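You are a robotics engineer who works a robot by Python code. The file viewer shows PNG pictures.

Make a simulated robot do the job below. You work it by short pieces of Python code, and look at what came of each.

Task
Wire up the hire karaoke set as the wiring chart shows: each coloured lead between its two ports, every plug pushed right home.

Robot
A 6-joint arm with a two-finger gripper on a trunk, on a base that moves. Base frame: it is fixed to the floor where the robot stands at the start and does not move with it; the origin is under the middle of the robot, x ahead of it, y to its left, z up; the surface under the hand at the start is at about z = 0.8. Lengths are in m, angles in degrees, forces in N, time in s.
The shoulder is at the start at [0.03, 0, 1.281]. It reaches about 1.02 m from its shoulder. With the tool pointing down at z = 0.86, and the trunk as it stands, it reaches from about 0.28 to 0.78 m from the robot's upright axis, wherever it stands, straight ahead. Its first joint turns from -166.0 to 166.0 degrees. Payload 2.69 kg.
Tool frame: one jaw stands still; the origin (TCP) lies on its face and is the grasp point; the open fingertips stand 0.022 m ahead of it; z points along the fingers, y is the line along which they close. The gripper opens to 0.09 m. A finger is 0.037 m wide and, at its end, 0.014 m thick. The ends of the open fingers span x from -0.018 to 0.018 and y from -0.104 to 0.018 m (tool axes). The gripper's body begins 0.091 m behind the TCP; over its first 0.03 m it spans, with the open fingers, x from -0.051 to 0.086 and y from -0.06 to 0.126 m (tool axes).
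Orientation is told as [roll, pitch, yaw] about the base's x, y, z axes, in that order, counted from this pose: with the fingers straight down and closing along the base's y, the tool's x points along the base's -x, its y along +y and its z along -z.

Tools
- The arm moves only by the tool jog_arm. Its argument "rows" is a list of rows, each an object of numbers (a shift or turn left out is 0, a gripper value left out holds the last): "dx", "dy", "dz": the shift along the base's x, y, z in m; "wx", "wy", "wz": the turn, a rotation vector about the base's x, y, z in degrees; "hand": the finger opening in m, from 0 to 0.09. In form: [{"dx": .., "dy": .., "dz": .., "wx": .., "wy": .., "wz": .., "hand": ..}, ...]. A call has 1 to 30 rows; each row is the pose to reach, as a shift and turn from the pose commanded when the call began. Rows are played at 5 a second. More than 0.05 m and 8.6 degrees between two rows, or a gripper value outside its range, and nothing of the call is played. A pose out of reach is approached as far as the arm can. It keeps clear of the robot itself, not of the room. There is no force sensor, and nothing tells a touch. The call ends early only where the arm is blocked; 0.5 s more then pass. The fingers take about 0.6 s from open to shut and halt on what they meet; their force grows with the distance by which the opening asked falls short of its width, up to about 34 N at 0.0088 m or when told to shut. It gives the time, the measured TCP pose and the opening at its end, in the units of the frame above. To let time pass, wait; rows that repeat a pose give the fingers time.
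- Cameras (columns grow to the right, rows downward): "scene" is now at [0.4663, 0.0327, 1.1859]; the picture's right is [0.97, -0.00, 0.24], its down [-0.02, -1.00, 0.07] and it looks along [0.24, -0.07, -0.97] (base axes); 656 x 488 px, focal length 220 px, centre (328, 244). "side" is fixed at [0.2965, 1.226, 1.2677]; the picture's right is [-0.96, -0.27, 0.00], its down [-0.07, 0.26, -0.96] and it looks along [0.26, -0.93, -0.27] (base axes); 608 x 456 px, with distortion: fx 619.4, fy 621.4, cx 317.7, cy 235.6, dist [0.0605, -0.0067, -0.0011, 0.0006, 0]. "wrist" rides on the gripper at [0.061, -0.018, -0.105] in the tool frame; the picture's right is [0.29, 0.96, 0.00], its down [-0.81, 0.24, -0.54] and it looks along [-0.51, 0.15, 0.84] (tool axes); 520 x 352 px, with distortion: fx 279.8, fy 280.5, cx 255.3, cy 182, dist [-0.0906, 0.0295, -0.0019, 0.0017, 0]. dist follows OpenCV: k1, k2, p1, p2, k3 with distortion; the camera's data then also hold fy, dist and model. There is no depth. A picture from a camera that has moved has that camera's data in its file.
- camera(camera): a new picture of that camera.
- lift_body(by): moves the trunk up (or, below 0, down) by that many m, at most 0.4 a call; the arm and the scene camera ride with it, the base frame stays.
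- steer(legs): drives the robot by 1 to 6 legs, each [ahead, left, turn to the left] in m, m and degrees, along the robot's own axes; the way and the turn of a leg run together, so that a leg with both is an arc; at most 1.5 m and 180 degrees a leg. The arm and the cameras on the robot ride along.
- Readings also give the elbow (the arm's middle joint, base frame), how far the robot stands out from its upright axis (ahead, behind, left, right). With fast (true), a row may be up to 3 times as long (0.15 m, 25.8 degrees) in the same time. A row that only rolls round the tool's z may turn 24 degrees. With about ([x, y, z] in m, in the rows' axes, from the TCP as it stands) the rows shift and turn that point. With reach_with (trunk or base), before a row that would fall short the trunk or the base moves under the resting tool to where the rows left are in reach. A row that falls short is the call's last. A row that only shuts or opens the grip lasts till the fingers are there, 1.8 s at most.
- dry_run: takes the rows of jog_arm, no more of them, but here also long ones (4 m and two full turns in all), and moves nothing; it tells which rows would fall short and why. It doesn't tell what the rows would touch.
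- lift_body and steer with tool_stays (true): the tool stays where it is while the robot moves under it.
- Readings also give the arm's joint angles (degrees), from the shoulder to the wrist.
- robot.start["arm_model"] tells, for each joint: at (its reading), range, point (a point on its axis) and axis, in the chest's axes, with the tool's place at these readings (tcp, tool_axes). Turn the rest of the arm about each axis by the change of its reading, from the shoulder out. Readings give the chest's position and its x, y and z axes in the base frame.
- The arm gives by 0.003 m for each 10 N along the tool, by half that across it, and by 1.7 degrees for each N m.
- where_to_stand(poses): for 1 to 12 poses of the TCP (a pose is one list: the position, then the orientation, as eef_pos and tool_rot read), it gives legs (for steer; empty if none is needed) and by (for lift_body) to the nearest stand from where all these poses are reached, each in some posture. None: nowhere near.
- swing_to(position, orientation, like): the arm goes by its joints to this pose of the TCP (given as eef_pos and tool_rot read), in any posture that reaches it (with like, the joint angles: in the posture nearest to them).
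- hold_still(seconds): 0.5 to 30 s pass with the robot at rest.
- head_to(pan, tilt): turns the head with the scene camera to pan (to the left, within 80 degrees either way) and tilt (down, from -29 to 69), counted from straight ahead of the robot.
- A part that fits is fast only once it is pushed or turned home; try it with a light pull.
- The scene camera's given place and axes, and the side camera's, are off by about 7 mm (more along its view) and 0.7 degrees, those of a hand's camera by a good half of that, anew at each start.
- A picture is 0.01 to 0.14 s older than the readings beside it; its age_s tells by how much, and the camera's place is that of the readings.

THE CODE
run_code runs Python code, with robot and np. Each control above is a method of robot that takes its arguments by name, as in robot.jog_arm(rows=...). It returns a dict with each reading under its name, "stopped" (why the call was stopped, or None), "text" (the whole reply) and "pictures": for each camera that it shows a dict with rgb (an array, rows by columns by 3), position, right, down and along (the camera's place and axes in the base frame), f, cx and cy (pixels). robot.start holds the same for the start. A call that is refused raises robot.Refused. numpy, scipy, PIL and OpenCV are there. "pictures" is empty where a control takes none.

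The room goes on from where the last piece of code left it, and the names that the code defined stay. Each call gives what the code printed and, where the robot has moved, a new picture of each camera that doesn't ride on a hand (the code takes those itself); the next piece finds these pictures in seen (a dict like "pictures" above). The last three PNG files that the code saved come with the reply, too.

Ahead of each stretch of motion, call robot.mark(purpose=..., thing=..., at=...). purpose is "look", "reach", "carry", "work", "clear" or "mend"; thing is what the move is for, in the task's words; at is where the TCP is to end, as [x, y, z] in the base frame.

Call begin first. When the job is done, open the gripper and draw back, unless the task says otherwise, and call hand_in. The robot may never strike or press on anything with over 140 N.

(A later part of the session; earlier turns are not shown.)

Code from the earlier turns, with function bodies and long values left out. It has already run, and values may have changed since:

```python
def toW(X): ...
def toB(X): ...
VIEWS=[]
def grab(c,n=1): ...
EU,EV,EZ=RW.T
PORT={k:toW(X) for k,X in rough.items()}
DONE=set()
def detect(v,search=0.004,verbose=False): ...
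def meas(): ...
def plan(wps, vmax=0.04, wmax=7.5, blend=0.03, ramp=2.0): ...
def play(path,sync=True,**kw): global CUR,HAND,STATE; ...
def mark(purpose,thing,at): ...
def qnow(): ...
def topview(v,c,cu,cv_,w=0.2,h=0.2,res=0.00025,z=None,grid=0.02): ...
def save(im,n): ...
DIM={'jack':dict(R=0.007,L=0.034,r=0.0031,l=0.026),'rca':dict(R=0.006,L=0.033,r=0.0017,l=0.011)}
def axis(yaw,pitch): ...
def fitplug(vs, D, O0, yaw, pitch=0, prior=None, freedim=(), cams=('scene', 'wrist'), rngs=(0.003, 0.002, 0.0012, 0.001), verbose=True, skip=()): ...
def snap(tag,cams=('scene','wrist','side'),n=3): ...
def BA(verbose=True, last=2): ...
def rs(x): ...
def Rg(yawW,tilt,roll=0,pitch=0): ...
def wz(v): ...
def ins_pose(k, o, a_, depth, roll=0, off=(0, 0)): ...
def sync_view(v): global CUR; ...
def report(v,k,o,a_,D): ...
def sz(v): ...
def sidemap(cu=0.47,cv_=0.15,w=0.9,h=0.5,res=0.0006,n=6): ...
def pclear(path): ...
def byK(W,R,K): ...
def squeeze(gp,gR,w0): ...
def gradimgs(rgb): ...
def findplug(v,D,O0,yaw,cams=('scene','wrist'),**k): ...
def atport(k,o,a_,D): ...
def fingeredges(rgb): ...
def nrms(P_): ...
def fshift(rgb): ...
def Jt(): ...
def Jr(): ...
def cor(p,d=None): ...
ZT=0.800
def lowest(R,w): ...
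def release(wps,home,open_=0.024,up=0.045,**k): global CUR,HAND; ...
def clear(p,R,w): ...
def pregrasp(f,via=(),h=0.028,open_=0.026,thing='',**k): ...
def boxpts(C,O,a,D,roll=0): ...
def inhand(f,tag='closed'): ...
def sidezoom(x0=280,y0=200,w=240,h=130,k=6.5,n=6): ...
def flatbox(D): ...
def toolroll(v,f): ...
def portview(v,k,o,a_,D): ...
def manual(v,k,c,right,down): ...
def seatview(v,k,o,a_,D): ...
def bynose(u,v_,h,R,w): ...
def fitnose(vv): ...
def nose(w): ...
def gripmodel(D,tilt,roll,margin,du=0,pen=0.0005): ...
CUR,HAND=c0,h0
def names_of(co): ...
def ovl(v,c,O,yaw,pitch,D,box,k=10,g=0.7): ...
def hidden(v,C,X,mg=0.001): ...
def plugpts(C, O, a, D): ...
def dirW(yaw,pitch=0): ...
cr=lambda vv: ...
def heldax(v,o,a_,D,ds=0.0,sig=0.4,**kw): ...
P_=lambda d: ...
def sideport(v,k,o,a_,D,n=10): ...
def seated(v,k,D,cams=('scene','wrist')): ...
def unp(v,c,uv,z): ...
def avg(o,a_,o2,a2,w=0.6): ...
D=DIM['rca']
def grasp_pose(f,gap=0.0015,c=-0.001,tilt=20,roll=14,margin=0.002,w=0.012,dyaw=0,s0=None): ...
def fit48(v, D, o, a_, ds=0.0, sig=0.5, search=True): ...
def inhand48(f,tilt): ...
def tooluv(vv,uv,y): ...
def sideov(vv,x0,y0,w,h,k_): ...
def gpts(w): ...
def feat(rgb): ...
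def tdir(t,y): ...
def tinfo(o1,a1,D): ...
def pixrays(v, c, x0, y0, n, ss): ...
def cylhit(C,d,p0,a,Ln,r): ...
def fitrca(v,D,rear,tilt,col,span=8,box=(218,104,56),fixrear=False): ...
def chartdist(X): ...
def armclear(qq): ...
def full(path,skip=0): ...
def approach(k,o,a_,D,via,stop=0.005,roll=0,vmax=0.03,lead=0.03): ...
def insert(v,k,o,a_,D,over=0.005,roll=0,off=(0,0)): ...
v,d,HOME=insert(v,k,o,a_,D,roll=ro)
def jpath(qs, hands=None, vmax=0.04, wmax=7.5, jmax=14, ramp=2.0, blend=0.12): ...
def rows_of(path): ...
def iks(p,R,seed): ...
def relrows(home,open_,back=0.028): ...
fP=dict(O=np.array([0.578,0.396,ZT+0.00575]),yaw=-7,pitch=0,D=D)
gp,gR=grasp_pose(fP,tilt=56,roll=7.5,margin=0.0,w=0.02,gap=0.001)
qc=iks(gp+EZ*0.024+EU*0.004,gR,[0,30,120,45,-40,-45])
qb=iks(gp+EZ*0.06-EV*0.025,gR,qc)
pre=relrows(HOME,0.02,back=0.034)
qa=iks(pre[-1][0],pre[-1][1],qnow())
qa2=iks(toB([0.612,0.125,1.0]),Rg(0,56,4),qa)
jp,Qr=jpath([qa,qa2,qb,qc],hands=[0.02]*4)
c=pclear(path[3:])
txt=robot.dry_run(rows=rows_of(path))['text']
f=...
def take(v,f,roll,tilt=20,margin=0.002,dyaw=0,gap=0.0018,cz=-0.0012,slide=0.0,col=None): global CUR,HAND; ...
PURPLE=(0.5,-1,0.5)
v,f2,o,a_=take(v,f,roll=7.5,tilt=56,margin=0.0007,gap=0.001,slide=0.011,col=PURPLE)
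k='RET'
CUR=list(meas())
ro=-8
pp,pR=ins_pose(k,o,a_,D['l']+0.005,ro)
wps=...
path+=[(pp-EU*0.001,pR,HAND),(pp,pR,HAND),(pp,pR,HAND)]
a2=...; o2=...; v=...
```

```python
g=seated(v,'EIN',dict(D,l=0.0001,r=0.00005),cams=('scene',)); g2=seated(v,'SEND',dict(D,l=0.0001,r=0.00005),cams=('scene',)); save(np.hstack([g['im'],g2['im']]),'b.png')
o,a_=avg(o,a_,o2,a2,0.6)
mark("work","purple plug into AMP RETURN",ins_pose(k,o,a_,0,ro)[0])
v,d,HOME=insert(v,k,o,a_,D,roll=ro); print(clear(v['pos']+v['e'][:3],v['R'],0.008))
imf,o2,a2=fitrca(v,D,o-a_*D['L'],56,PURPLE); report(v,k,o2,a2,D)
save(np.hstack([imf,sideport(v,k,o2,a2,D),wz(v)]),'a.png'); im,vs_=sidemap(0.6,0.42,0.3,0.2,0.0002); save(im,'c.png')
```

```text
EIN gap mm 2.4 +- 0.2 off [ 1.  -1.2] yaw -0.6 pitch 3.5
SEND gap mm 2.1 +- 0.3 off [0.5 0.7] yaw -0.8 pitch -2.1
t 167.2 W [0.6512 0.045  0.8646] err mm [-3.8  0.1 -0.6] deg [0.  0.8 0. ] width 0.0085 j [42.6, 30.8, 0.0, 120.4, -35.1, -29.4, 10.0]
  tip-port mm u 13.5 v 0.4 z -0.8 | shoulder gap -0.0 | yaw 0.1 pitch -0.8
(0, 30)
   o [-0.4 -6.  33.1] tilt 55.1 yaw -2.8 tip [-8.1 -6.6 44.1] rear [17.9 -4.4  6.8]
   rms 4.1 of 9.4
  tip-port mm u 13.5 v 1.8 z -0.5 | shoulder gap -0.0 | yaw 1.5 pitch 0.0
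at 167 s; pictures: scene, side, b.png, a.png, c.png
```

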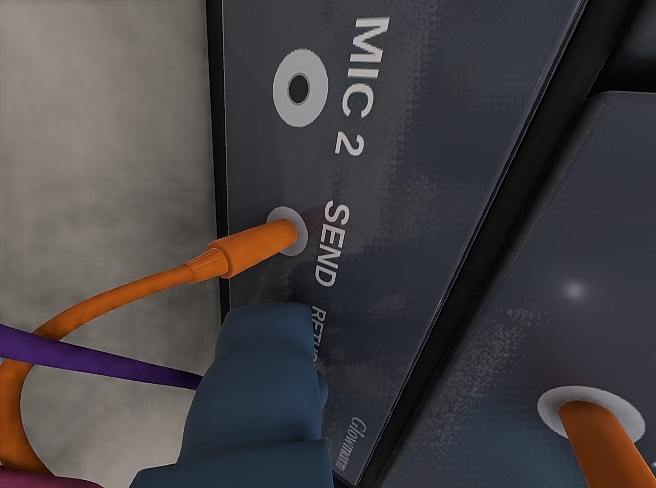

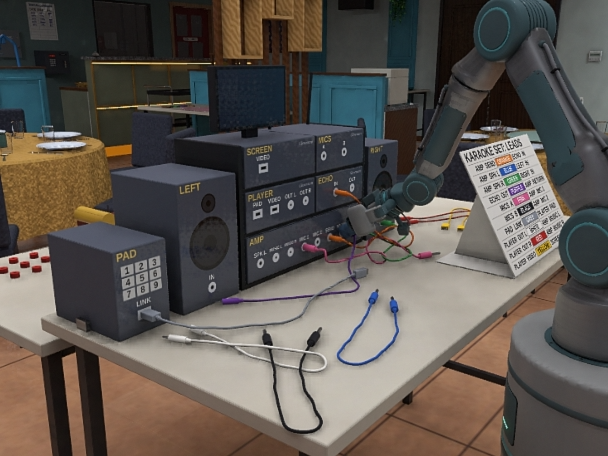

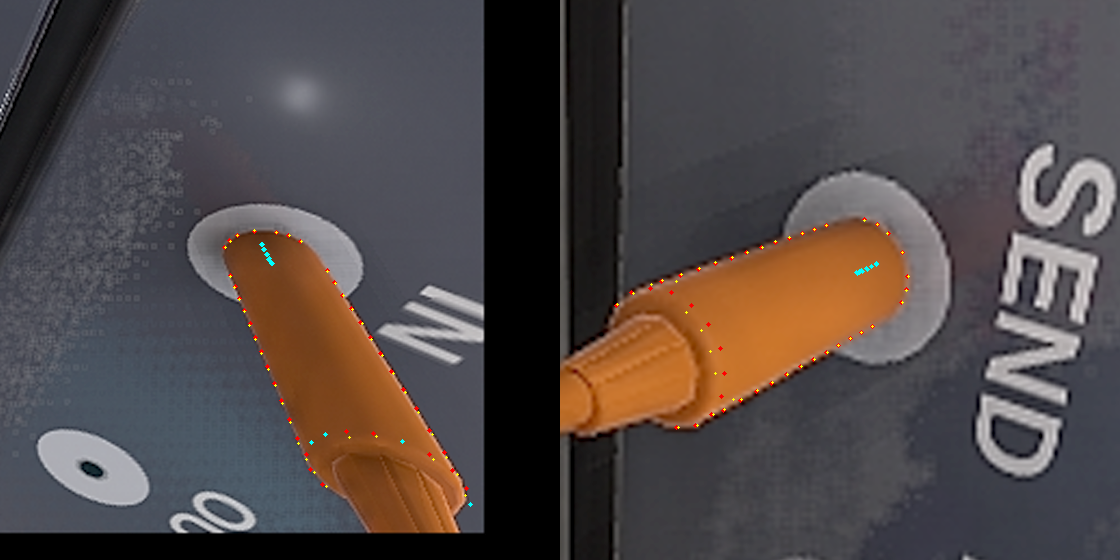

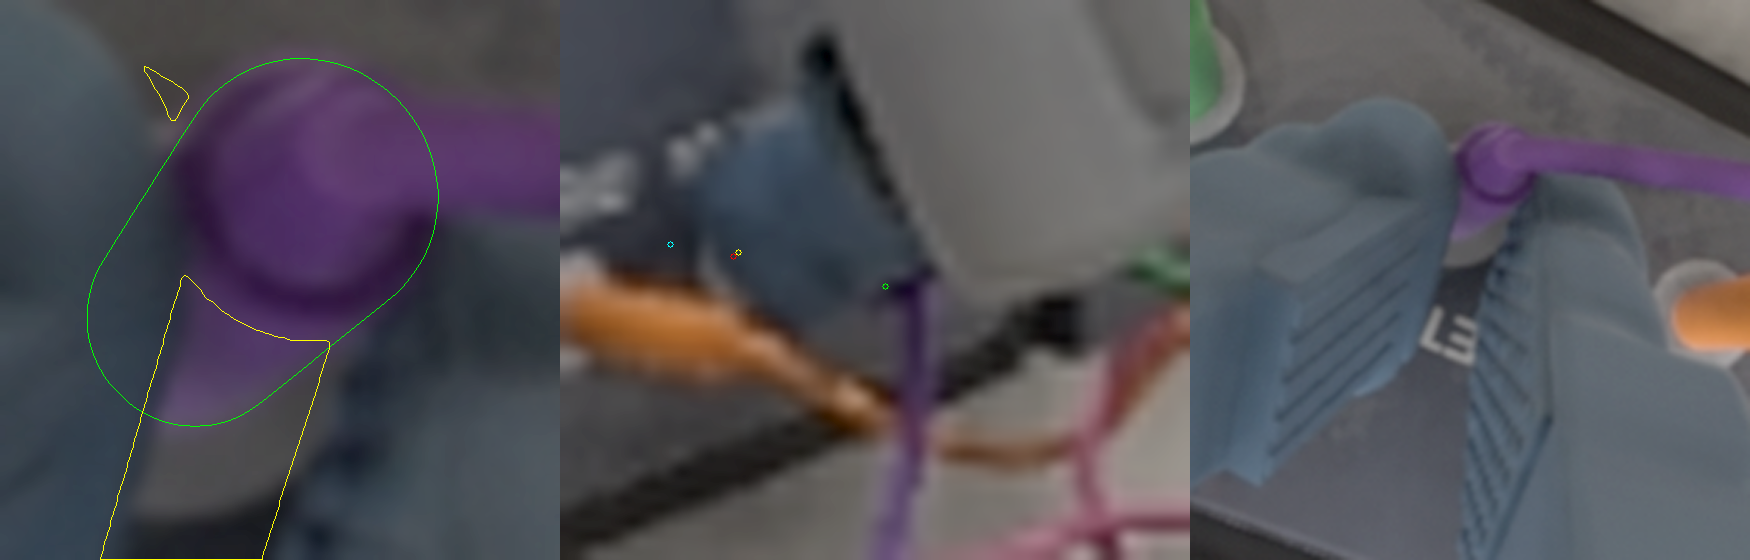

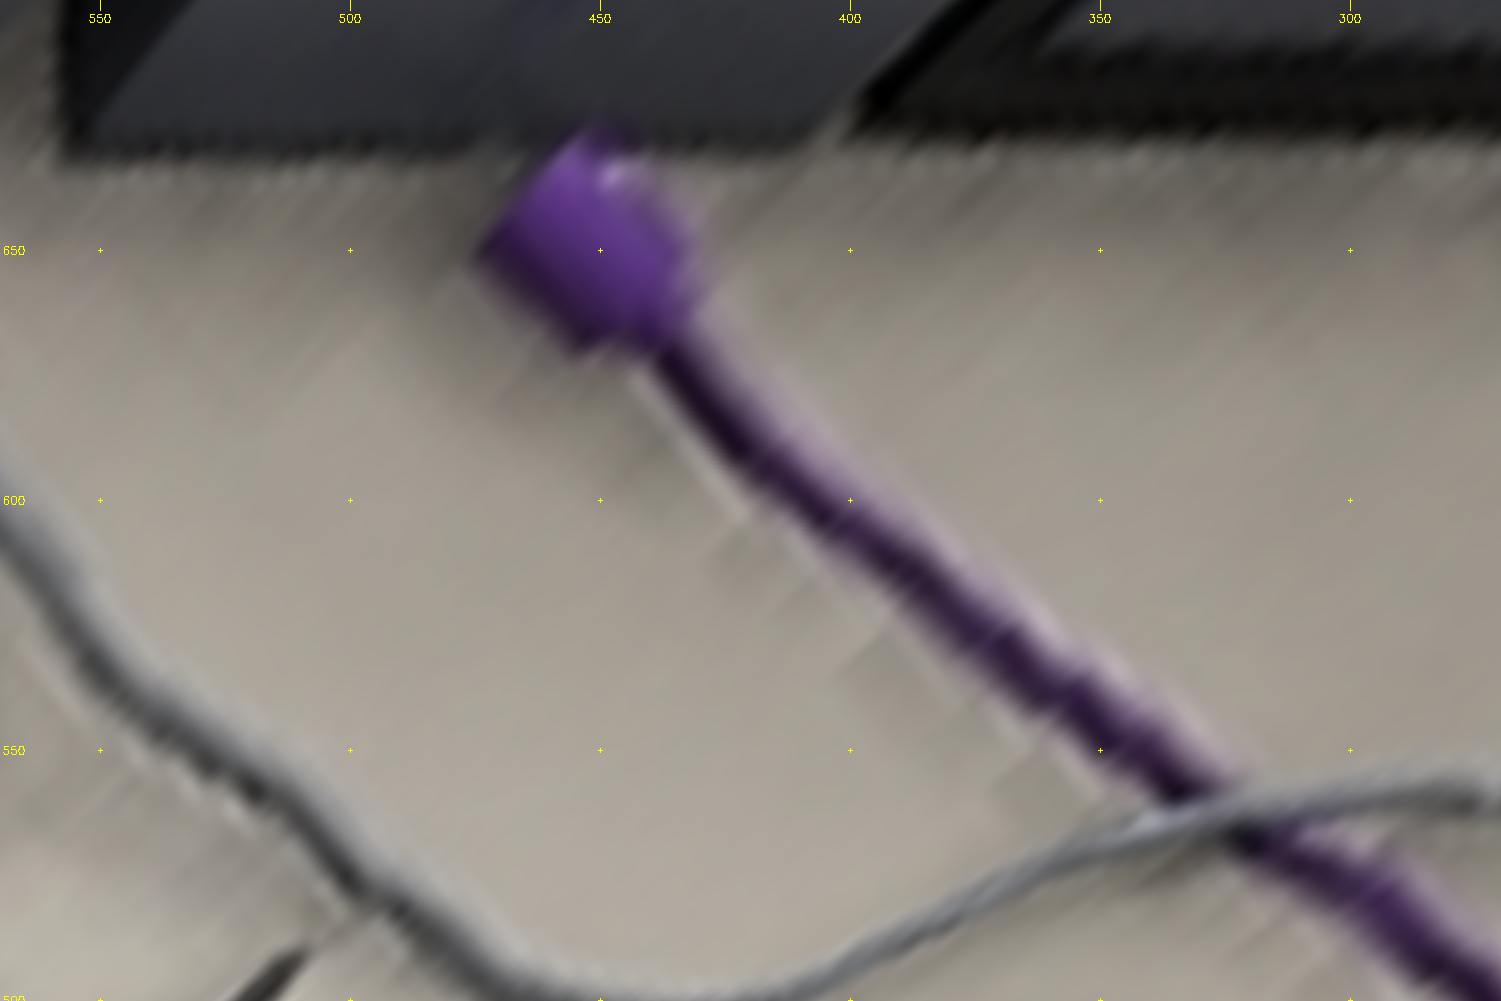

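```python
DONE.add('RET')
def seated(v,k,D,cams=('scene',),quiet=False):
    DD=dict(D,l=0.0001,r=0.00005)
    g=fitplug(v,DD,PORT[k]-[0.0003,0,0],0.4,0,cams=cams,rngs=(0.002,0.0015,0.001),prior=lambda x:[(x[1]-PORT[k][1]*1e3)/0.08,(x[2]-PORT[k][2]*1e3)/0.08],verbose=False,freedim=('R',),skip=(2,3,4))
    print(k,'gap mm %.1f +- %.1f'%((PORT[k][0]-g['O'][0])*1e3,g['sd'][0]),'off',((g['O']-PORT[k])[1:]*1e3).round(1),'yaw %.1f pitch %.1f R %.2f'%(g['yaw'],g['pitch'],g['D']['R']*1e3)); return g
vq=[vv for vv in VIEWS if vv['tag']=='atRET'][-1]
for vv in(vq,v):
    for k_ in('EIN','SEND'): g=seated(vv,k_,D)
fP=dict(O=np.array([0.660,0.461,ZT+0.00575]),yaw=38,pitch=0,D=D)
gp,gR=grasp_pose(fP,tilt=56,roll=7.5,margin=0.0,w=0.02,gap=0.002,dyaw=-6)
pre=relrows(HOME,0.017,back=0.03); c0,h0=list(CUR),HAND; CUR=[pre[-1][0],pre[-1][1]]; HAND=0.017
rest=plan([(pre[-1][0]+EZ*0.016+EV*0.012,pre[-1][1]),(toB([0.61,0.15,0.905]),pre[-1][1]),(toB([0.60,0.33,0.895]),Rg(18,56,3),0.02),(gp+EZ*0.042-EU*0.012-EV*0.01,gR,0.02),(gp+EZ*0.026-EU*0.004,gR,0.02)],vmax=0.035,blend=0.015); CUR,HAND=c0,h0
print(clear(gp,gR,0.0166))
if full(pre+rest,3):
    mark("clear","purple plug in AMP RETURN",pre[-1][0]); play(pre[:3],sync=False); mark("reach","purple lead's second plug",gp); play(pre[3:]+rest+[rest[-1]])
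    v=snap('pu2pre'); detect(v,0.003); BA(False)
    f=findplug(v,D,fP['O'],38,lat=0.005,ax=0.006,dyaw=10); save(np.hstack([f['im'],wz(v)]),'a.png'); save(sidezoom(300,170,170,120,8),'c.png')
```

```text
EIN gap mm 0.7 +- 0.1 off [-0. -0.] yaw 0.4 pitch 2.7 R 5.93
SEND gap mm 0.8 +- 0.2 off [-0.  0.] yaw -0.6 pitch -1.8 R 5.87
EIN gap mm 0.7 +- 0.2 off [-0.1 -0.1] yaw -2.0 pitch 4.9 R 5.89
SEND gap mm 0.7 +- 0.2 off [ 0. -0.] yaw 0.3 pitch -0.6 R 5.92
(9, 297)
OK rows 20 err 0.0000 min [  7.  21. 119. -37. -32.  -0.] max [ 43.  34. 132. -14. -27.  29.] step [4. 3. 3. 8. 1. 5.]
  clear of panel, chart (mm) [ 8 32] at rows [0 0] of 17
  arm clear of chart, cabinets [ 33 150] at [ 5 20]
t 168.3 W [0.6462 0.0474 0.8646] err mm [-1.6  0.6 -0.3] deg [-0.3  0.1 -0.1] width 0.0175 j [42.6, 30.5, 0.0, 121.7, -33.4, -30.9, 8.0]
t 172.6 W [0.6311 0.4487 0.8554] err mm [-0.2  0.2  1.4] deg [-0.1 -0.1  0.1] width 0.0199 j [7.0, 32.5, 0.0, 120.1, -36.5, -32.3, 27.9]
plug [659.42 467.28 805.87  48.85   0.14   0.  ] sd [0.1  0.06 0.09 0.18 0.23 0.01] n [36, 46] inl 72 / 82
at 173 s; pictures: scene, side, a.png, c.png
```

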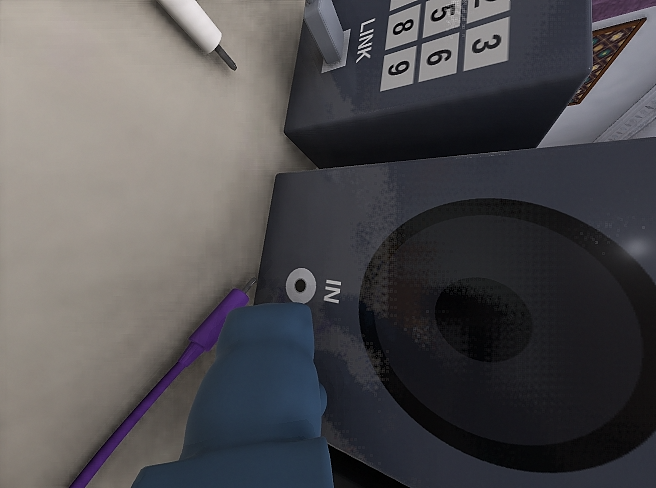

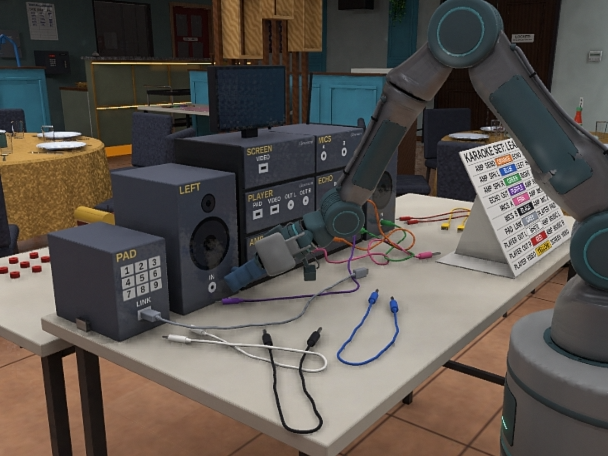

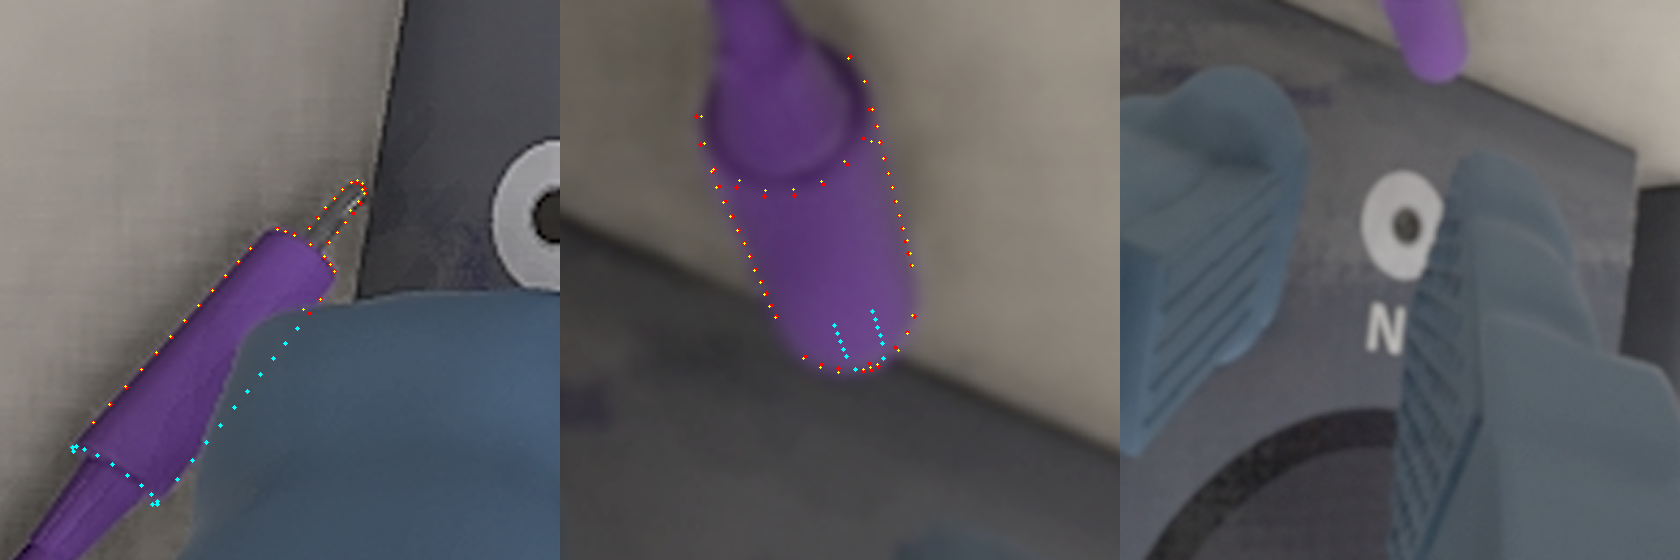

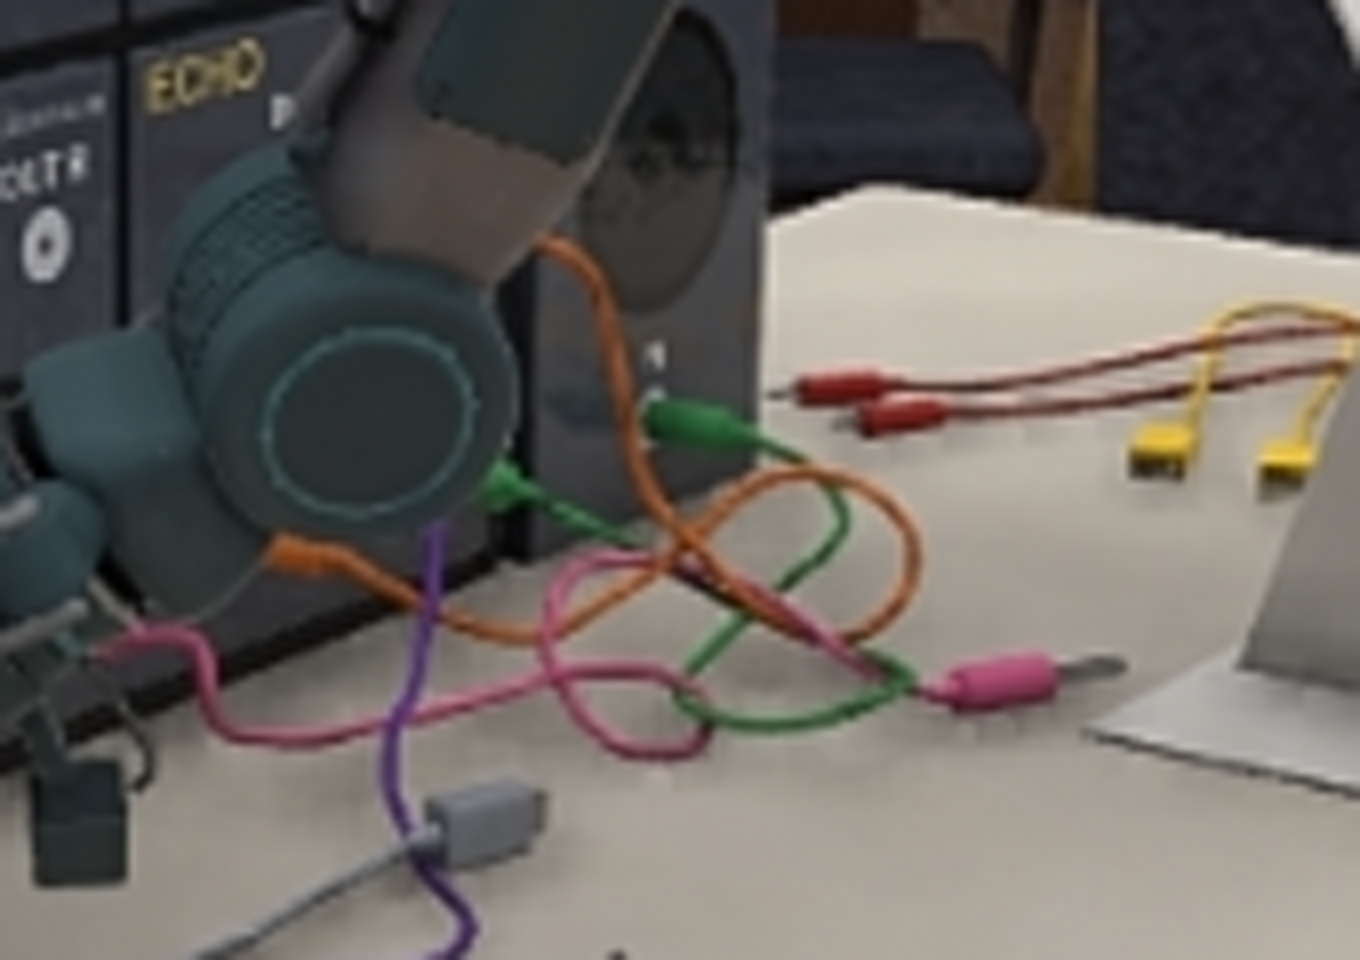

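```python
V_=lambda t:[vv for vv in VIEWS if vv['tag']==t][-1]
ims=[]
for t_ in('relSEND','atMIC1','atEIN','inEIN'):
    print(t_)
    for k_,ty in(('SEND','rca'),('MIC1','jack'),('SPKR','jack')):
        if k_=='MIC1' and t_ in('relSEND','atMIC1'): continue
        if k_=='SPKR' and t_=='atMIC1': continue
        g=seated(V_(t_),k_,DIM[ty])
        if t_=='atEIN': ims.append(g['im'])
save(np.hstack(ims),'a.png')
for dy in(0,-5,-10,-15):
    gp,gR=grasp_pose(f,tilt=56,roll=7.5,margin=0.0005,w=0.008,gap=0.001,dyaw=dy); print(dy,clear(gp,gR,0.0166),clear(gp,gR,0.02),clear(gp,gR,0.009))
```

```text
relSEND
SEND gap mm 0.4 +- 0.4 off [-0.  0.] yaw 2.1 pitch 0.8 R 5.82
SPKR gap mm 0.1 +- 0.5 off [-0.  0.] yaw 0.7 pitch 0.7 R 7.34
atMIC1
SEND gap mm 0.4 +- 0.4 off [-0.   0.1] yaw 2.9 pitch 0.4 R 5.84
atEIN
SEND gap mm 0.6 +- 0.4 off [ 0. -0.] yaw 0.9 pitch -0.5 R 5.81
MIC1 gap mm 0.1 +- 0.3 off [0.1 0. ] yaw 0.9 pitch -1.7 R 7.39
SPKR gap mm 0.1 +- 0.8 off [-0.  0.] yaw -0.2 pitch 0.2 R 7.21
inEIN
SEND gap mm 0.5 +- 0.3 off [-0.  0.] yaw 1.0 pitch -0.1 R 5.81
MIC1 gap mm 0.1 +- 0.3 off [0. 0.] yaw 0.6 pitch -0.7 R 7.40
SPKR gap mm 0.3 +- 0.5 off [-0.  0.] yaw -0.7 pitch -0.8 R 7.31
0 (0, 253) (-3, 253) (7, 253)
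-5 (2, 266) (-1, 266) (8, 266)
-10 (4, 279) (1, 279) (10, 279)
-15 (6, 295) (4, 295) (12, 295)
at 173 s; pictures: a.png
```

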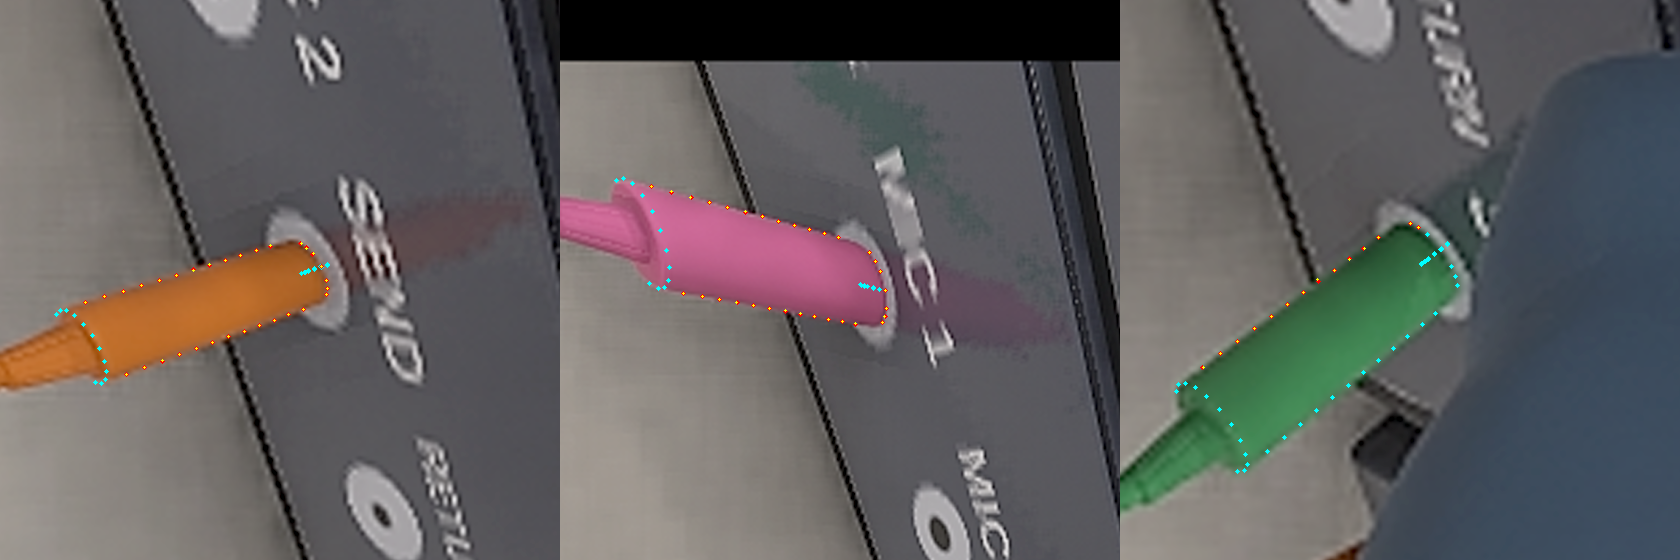

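```python
gp,gR=grasp_pose(f,tilt=56,roll=7.5,margin=0.0017,w=0.008,gap=0.001,dyaw=-8)
for w_ in(0.0188,0.0166):
    yn,zn=nose(w_); print(toW(gp+gR@[-0.0128,yn,zn])[0]+0.0097)
HAND_=HAND
v,f2,o,a_=take(v,f,roll=7.5,tilt=56,margin=0.0017,gap=0.0018,dyaw=-8,col=PURPLE)
```

```text
0.6765959748635473
0.6748857670074442
  clear of panel, chart (mm) [  1 273] at rows [2 2] of 4
t 173.8 W [0.637  0.4496 0.8294] err mm [ 0.6  0.2 -1.1] deg [0.3 0.3 0. ] width 0.0199 j [10.4, 37.3, 0.0, 116.5, -52.2, -37.1, 34.1]
t 175.6 W [0.6366 0.4476 0.8233] err mm [-0.3 -1.2 -1.3] deg [-0.1  0.1 -0. ] width 0.0084 j [10.4, 37.8, 0.0, 116.5, -51.4, -37.1, 33.0]
  rear by the earlier look [15.7 -6.8  8.6]
   o [-2.8 -7.  34.7] tilt 54.2 yaw -3.7 tip [-10.6  -7.9  45.6] rear [15.9 -5.   8.8]
   rms 2.8 of 12.2
at 176 s; pictures: scene, side, a.png
```

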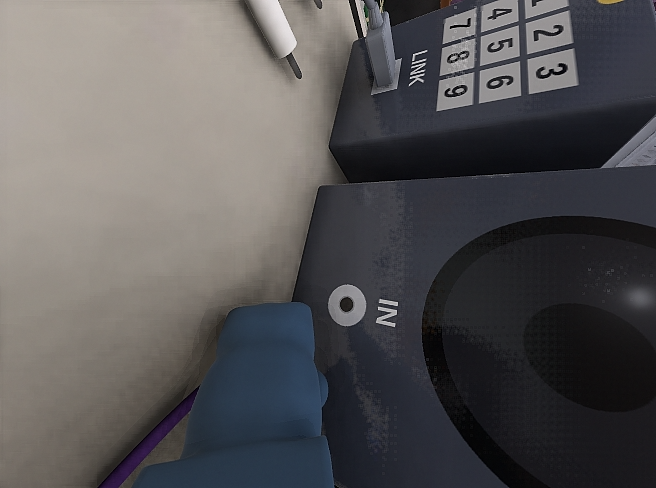

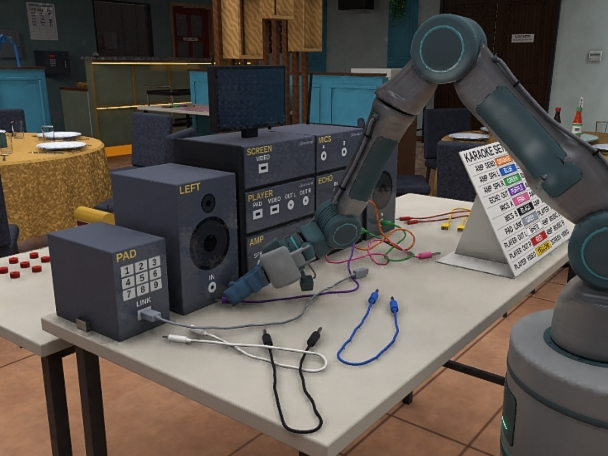

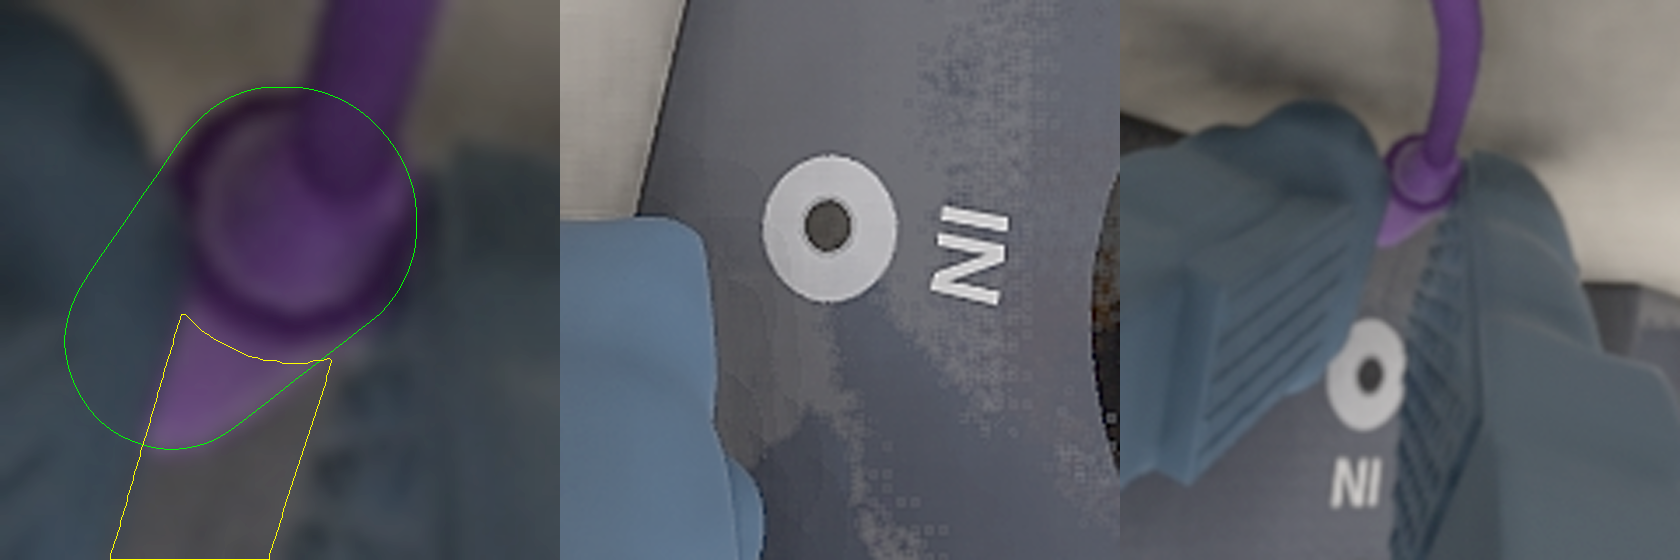

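```python
k='EOUT'; CUR=list(meas()); ro=-12
pp,pR=ins_pose(k,o,a_,D['l']+0.005,ro); print(toW(pp))
wps=[(CUR[0]+EZ*0.022-EU*0.012-EV*0.006,CUR[1]),(toB([0.61,0.35,0.885]),Rg(18,55,0)),(toB([0.61,0.22,0.955]),Rg(6,55,-8)),(toB([0.615,0.115,1.008]),pR),(pp-EU*0.009+EZ*0.033+EV*0.006,pR),(pp-EU*0.005+EZ*0.004,pR)]
path=plan(wps,vmax=0.03,blend=0.015); path+=[(pp-EU*0.001,pR,HAND),(pp,pR,HAND),(pp,pR,HAND)]
if full(path):
    mark("carry","purple lead's second plug to ECHO OUT",ins_pose(k,o,a_,0,ro)[0]); play(path)
    v=atport(k,o,a_,D); imf,o2,a2=fitrca(v,D,o-a_*D['L'],55,PURPLE); report(v,k,o2,a2,D)
    save(np.hstack([imf,sideport(v,k,o2,a2,D),wz(v)]),'a.png'); im,vs_=sidemap(); save(im,'c.png'); save(sidezoom(300,170,170,120,8),'b.png')
```

```text
[0.6298 0.0034 0.9723]
OK rows 23 err 0.0000 min [ 10.  10. 116. -72. -37.  -9.] max [ 47.  38. 130.  -0. -10.  44.] step [ 4.  4.  4. 16.  3. 13.]
  clear of panel, chart (mm) [21 19] at rows [ 0 20] of 23
  arm clear of chart, cabinets [ 18 127] at [20  1]
t 180.9 W [0.6287 0.0042 0.9719] err mm [-1.1  0.8 -0.4] deg [-0.4 -0.1  0.2] width 0.0084 j [46.9, 17.8, 0.0, 118.8, -61.2, -19.2, 32.3]
  rings [('scene', 'EOUT'), ('scene', 'MB'), ('wrist', 'MIC2'), ('wrist', 'OUTL'), ('wrist', 'OUTR'), ('wrist', 'MB')]
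  tip-port mm u -6.6 v 1.3 z 0.9 | shoulder gap 20.1 | yaw 0.2 pitch 0.2
   o [-3.1 -7.2 34.4] tilt 53.7 yaw -4.5 tip [-11.   -8.3  45.3] rear [15.8 -4.7  8.7]
   rms 3.5 of 14.4
  tip-port mm u -6.6 v 1.0 z 1.5 | shoulder gap 20.1 | yaw -0.5 pitch 0.9
at 181 s; pictures: scene, side, a.png, c.png, b.png
```

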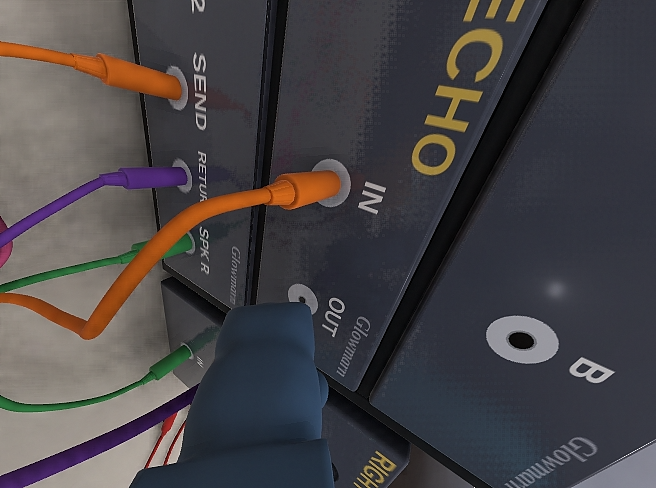

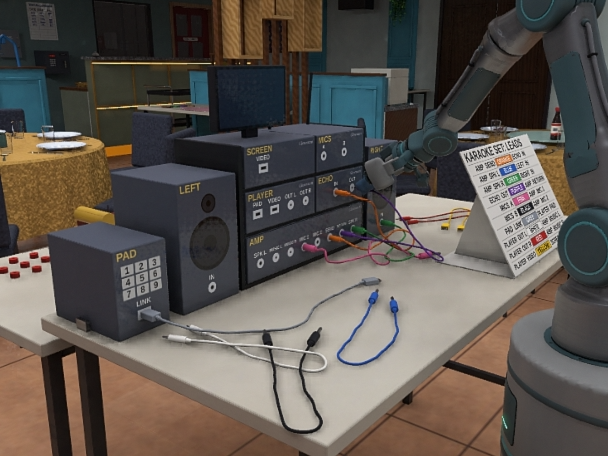

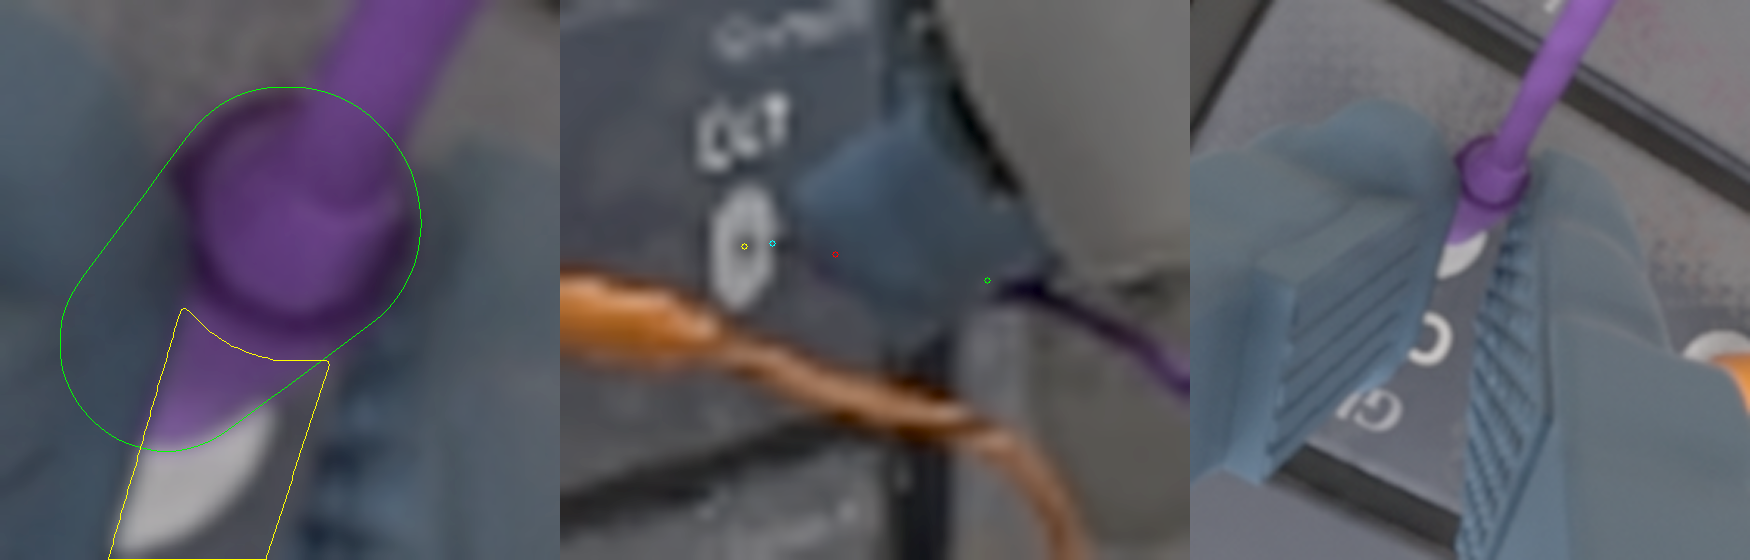

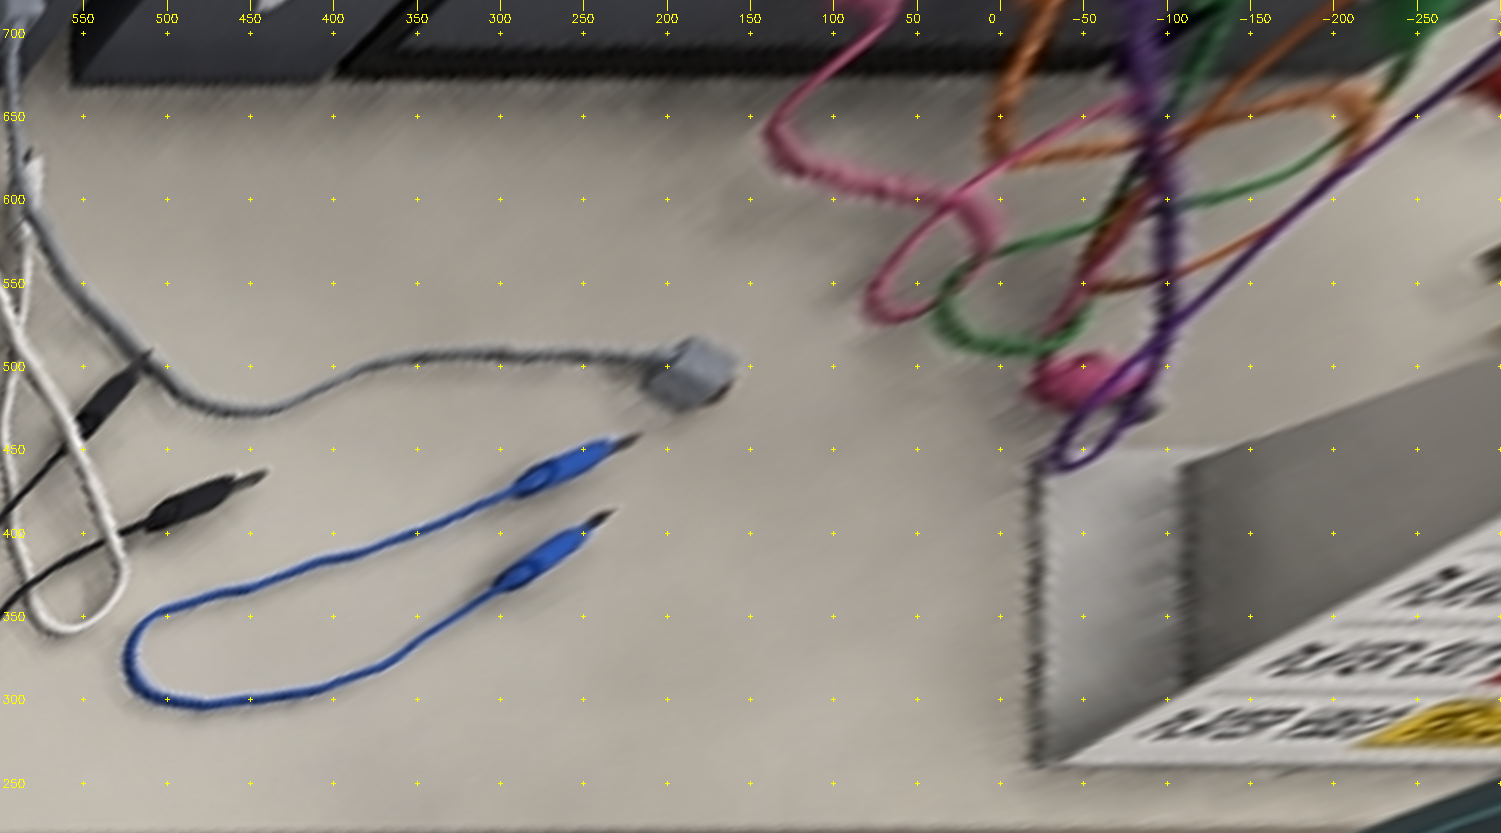

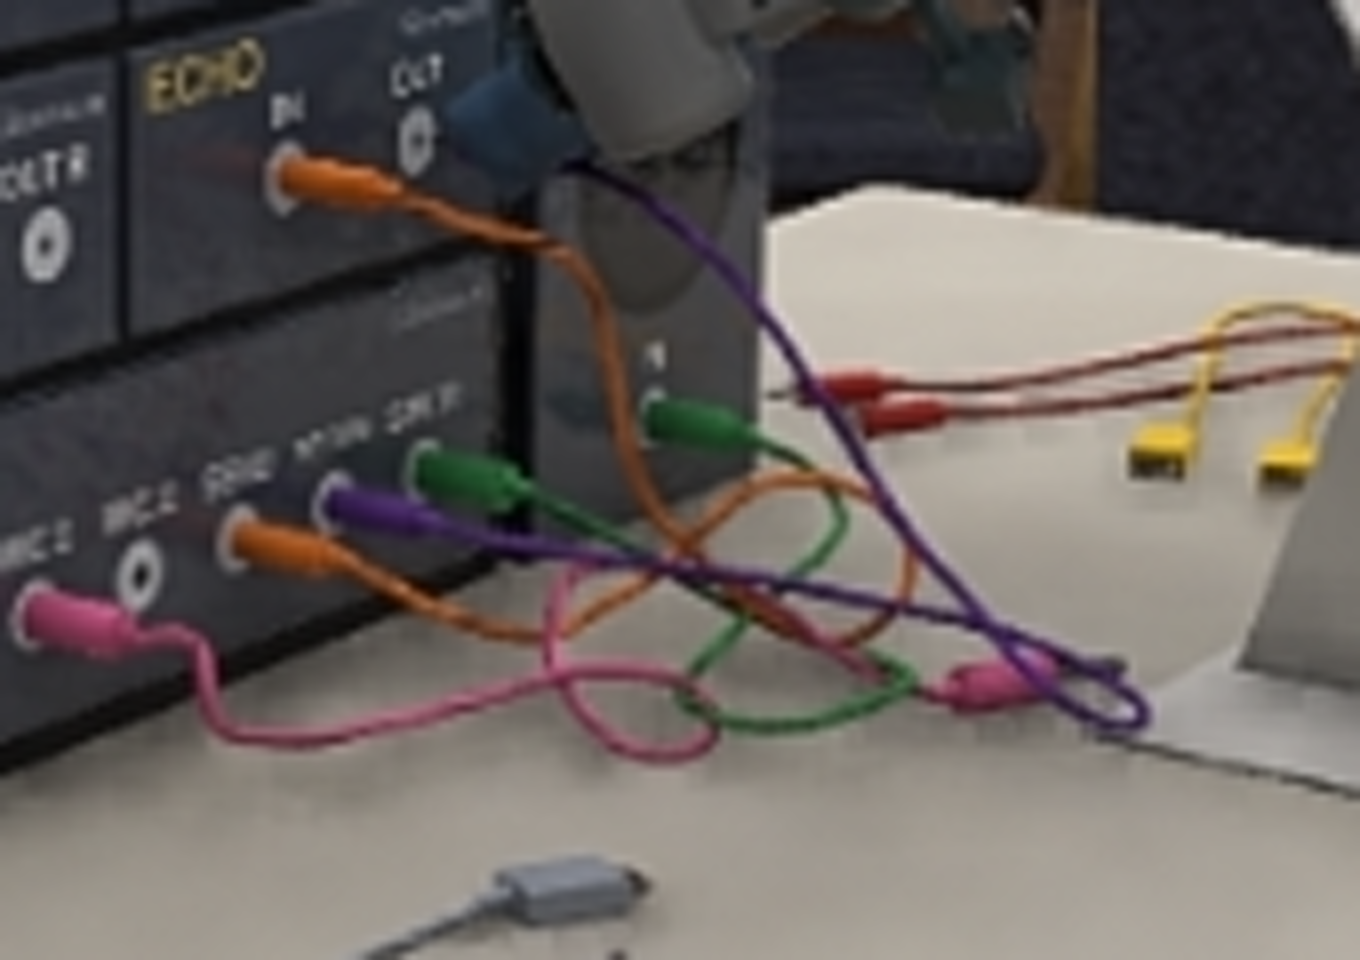

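```python
for k_,ty in(('EIN','rca'),('RET','rca'),('SEND','rca')): g=seated(v,k_,DIM[ty])
o,a_=avg(o,a_,o2,a2,0.6)
mark("work","purple plug into ECHO OUT",ins_pose(k,o,a_,0,ro)[0])
v,d,HOME=insert(v,k,o,a_,D,roll=ro,over=0.0055); print(clear(v['pos']+v['e'][:3],v['R'],0.008))
imf,o2,a2=fitrca(v,D,o-a_*D['L'],55,PURPLE); report(v,k,o2,a2,D)
save(np.hstack([imf,sideport(v,k,o2,a2,D),wz(v)]),'a.png')
```

```text
EIN gap mm 0.4 +- 0.2 off [-0.  0.] yaw 0.7 pitch -1.2 R 5.89
RET gap mm 0.0 +- 0.4 off [-0.  0.] yaw 0.7 pitch 0.3 R 5.85
SEND gap mm 0.6 +- 0.3 off [-0. -0.] yaw 1.0 pitch 0.0 R 5.86
t 182.6 W [0.6478 0.0036 0.9718] err mm [-6.1  0.2 -0.5] deg [ 0.   0.7 -0.3] width 0.008 j [45.7, 20.1, 0.0, 114.5, -68.4, -16.6, 40.6]
  tip-port mm u 13.1 v -0.1 z -0.4 | shoulder gap 0.4 | yaw -0.4 pitch -0.7
(3, 34)
   o [-3.7 -7.2 34. ] tilt 52.5 yaw -4.5 tip [-11.9  -8.2  44.7] rear [15.7 -4.6  8.7]
   rms 2.3 of 13.4
  tip-port mm u 13.1 v 0.1 z 0.9 | shoulder gap 0.4 | yaw -0.4 pitch 0.8
at 183 s; pictures: scene, side, a.png
```

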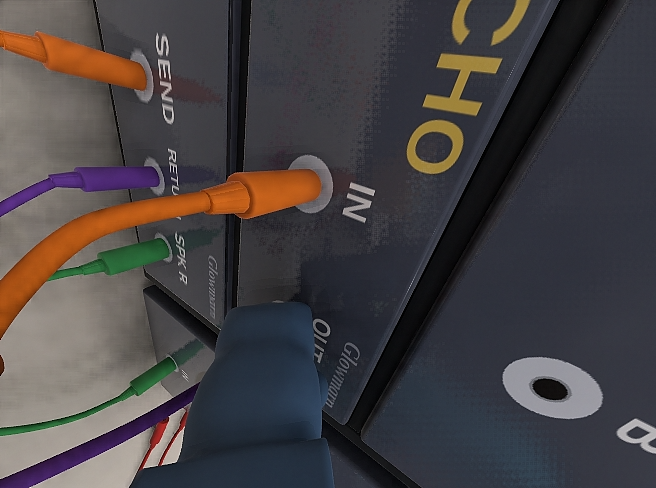

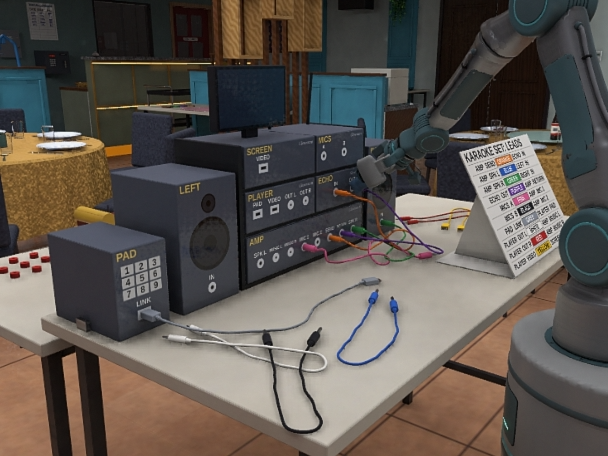

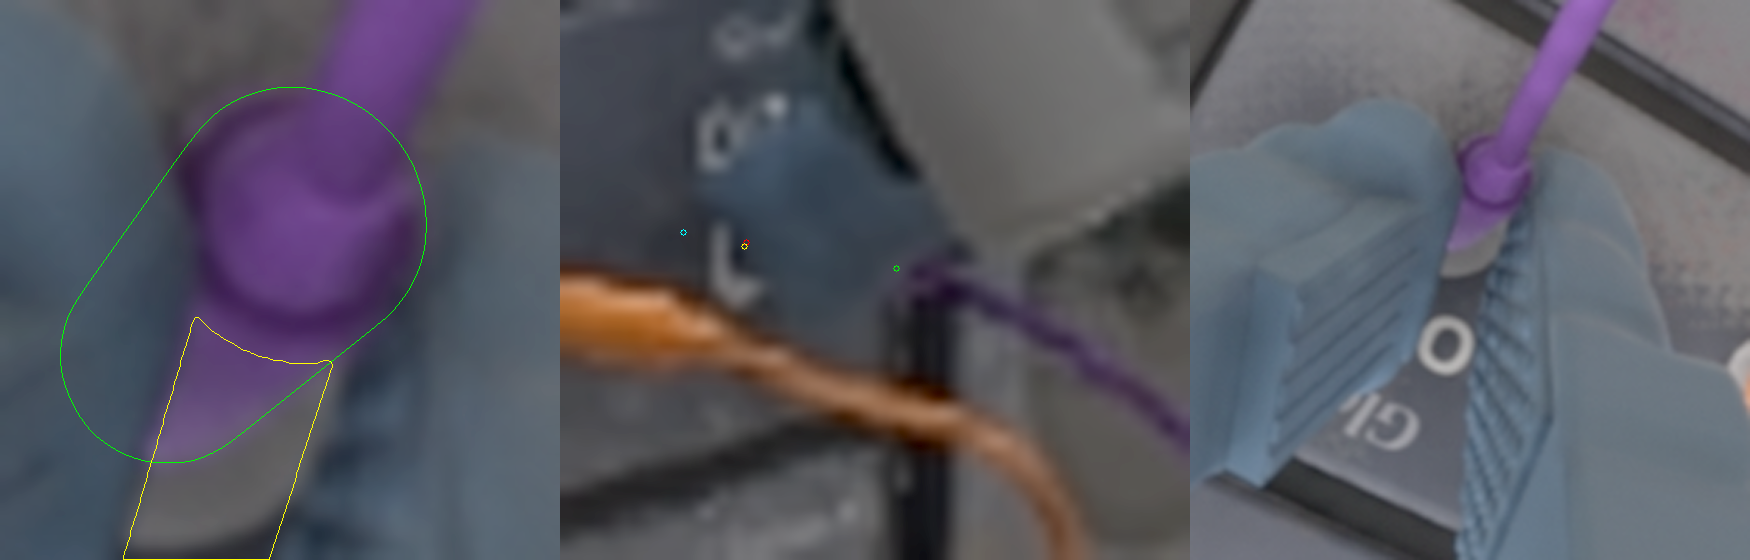

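```python
DONE.add('EOUT')
D=DIM['usb']; vs_={'pics':{'side':dict(grab('side',10),cam='side')},'pos':np.zeros(3),'R':np.eye(3),'width':0.02}
im=topview(vs_,'side',0.48,0.2,0.16,0.12,0.00015,z=ZT+0.012,grid=0.02); save(im,'b.png'); save(sidezoom(350,265,45,35,26,n=10),'c.png')
P3=np.array([unp(v,'side',np.array(p_)/8+[300,170]-0.5+1/16,ZT+0.006) for p_ in((505,895),(622,886),(648,885))]); print(P3)
```

```text
[[0.504  0.202 ]
 [0.4832 0.1765]
 [0.4781 0.1715]]
at 183 s; pictures: b.png, c.png
```

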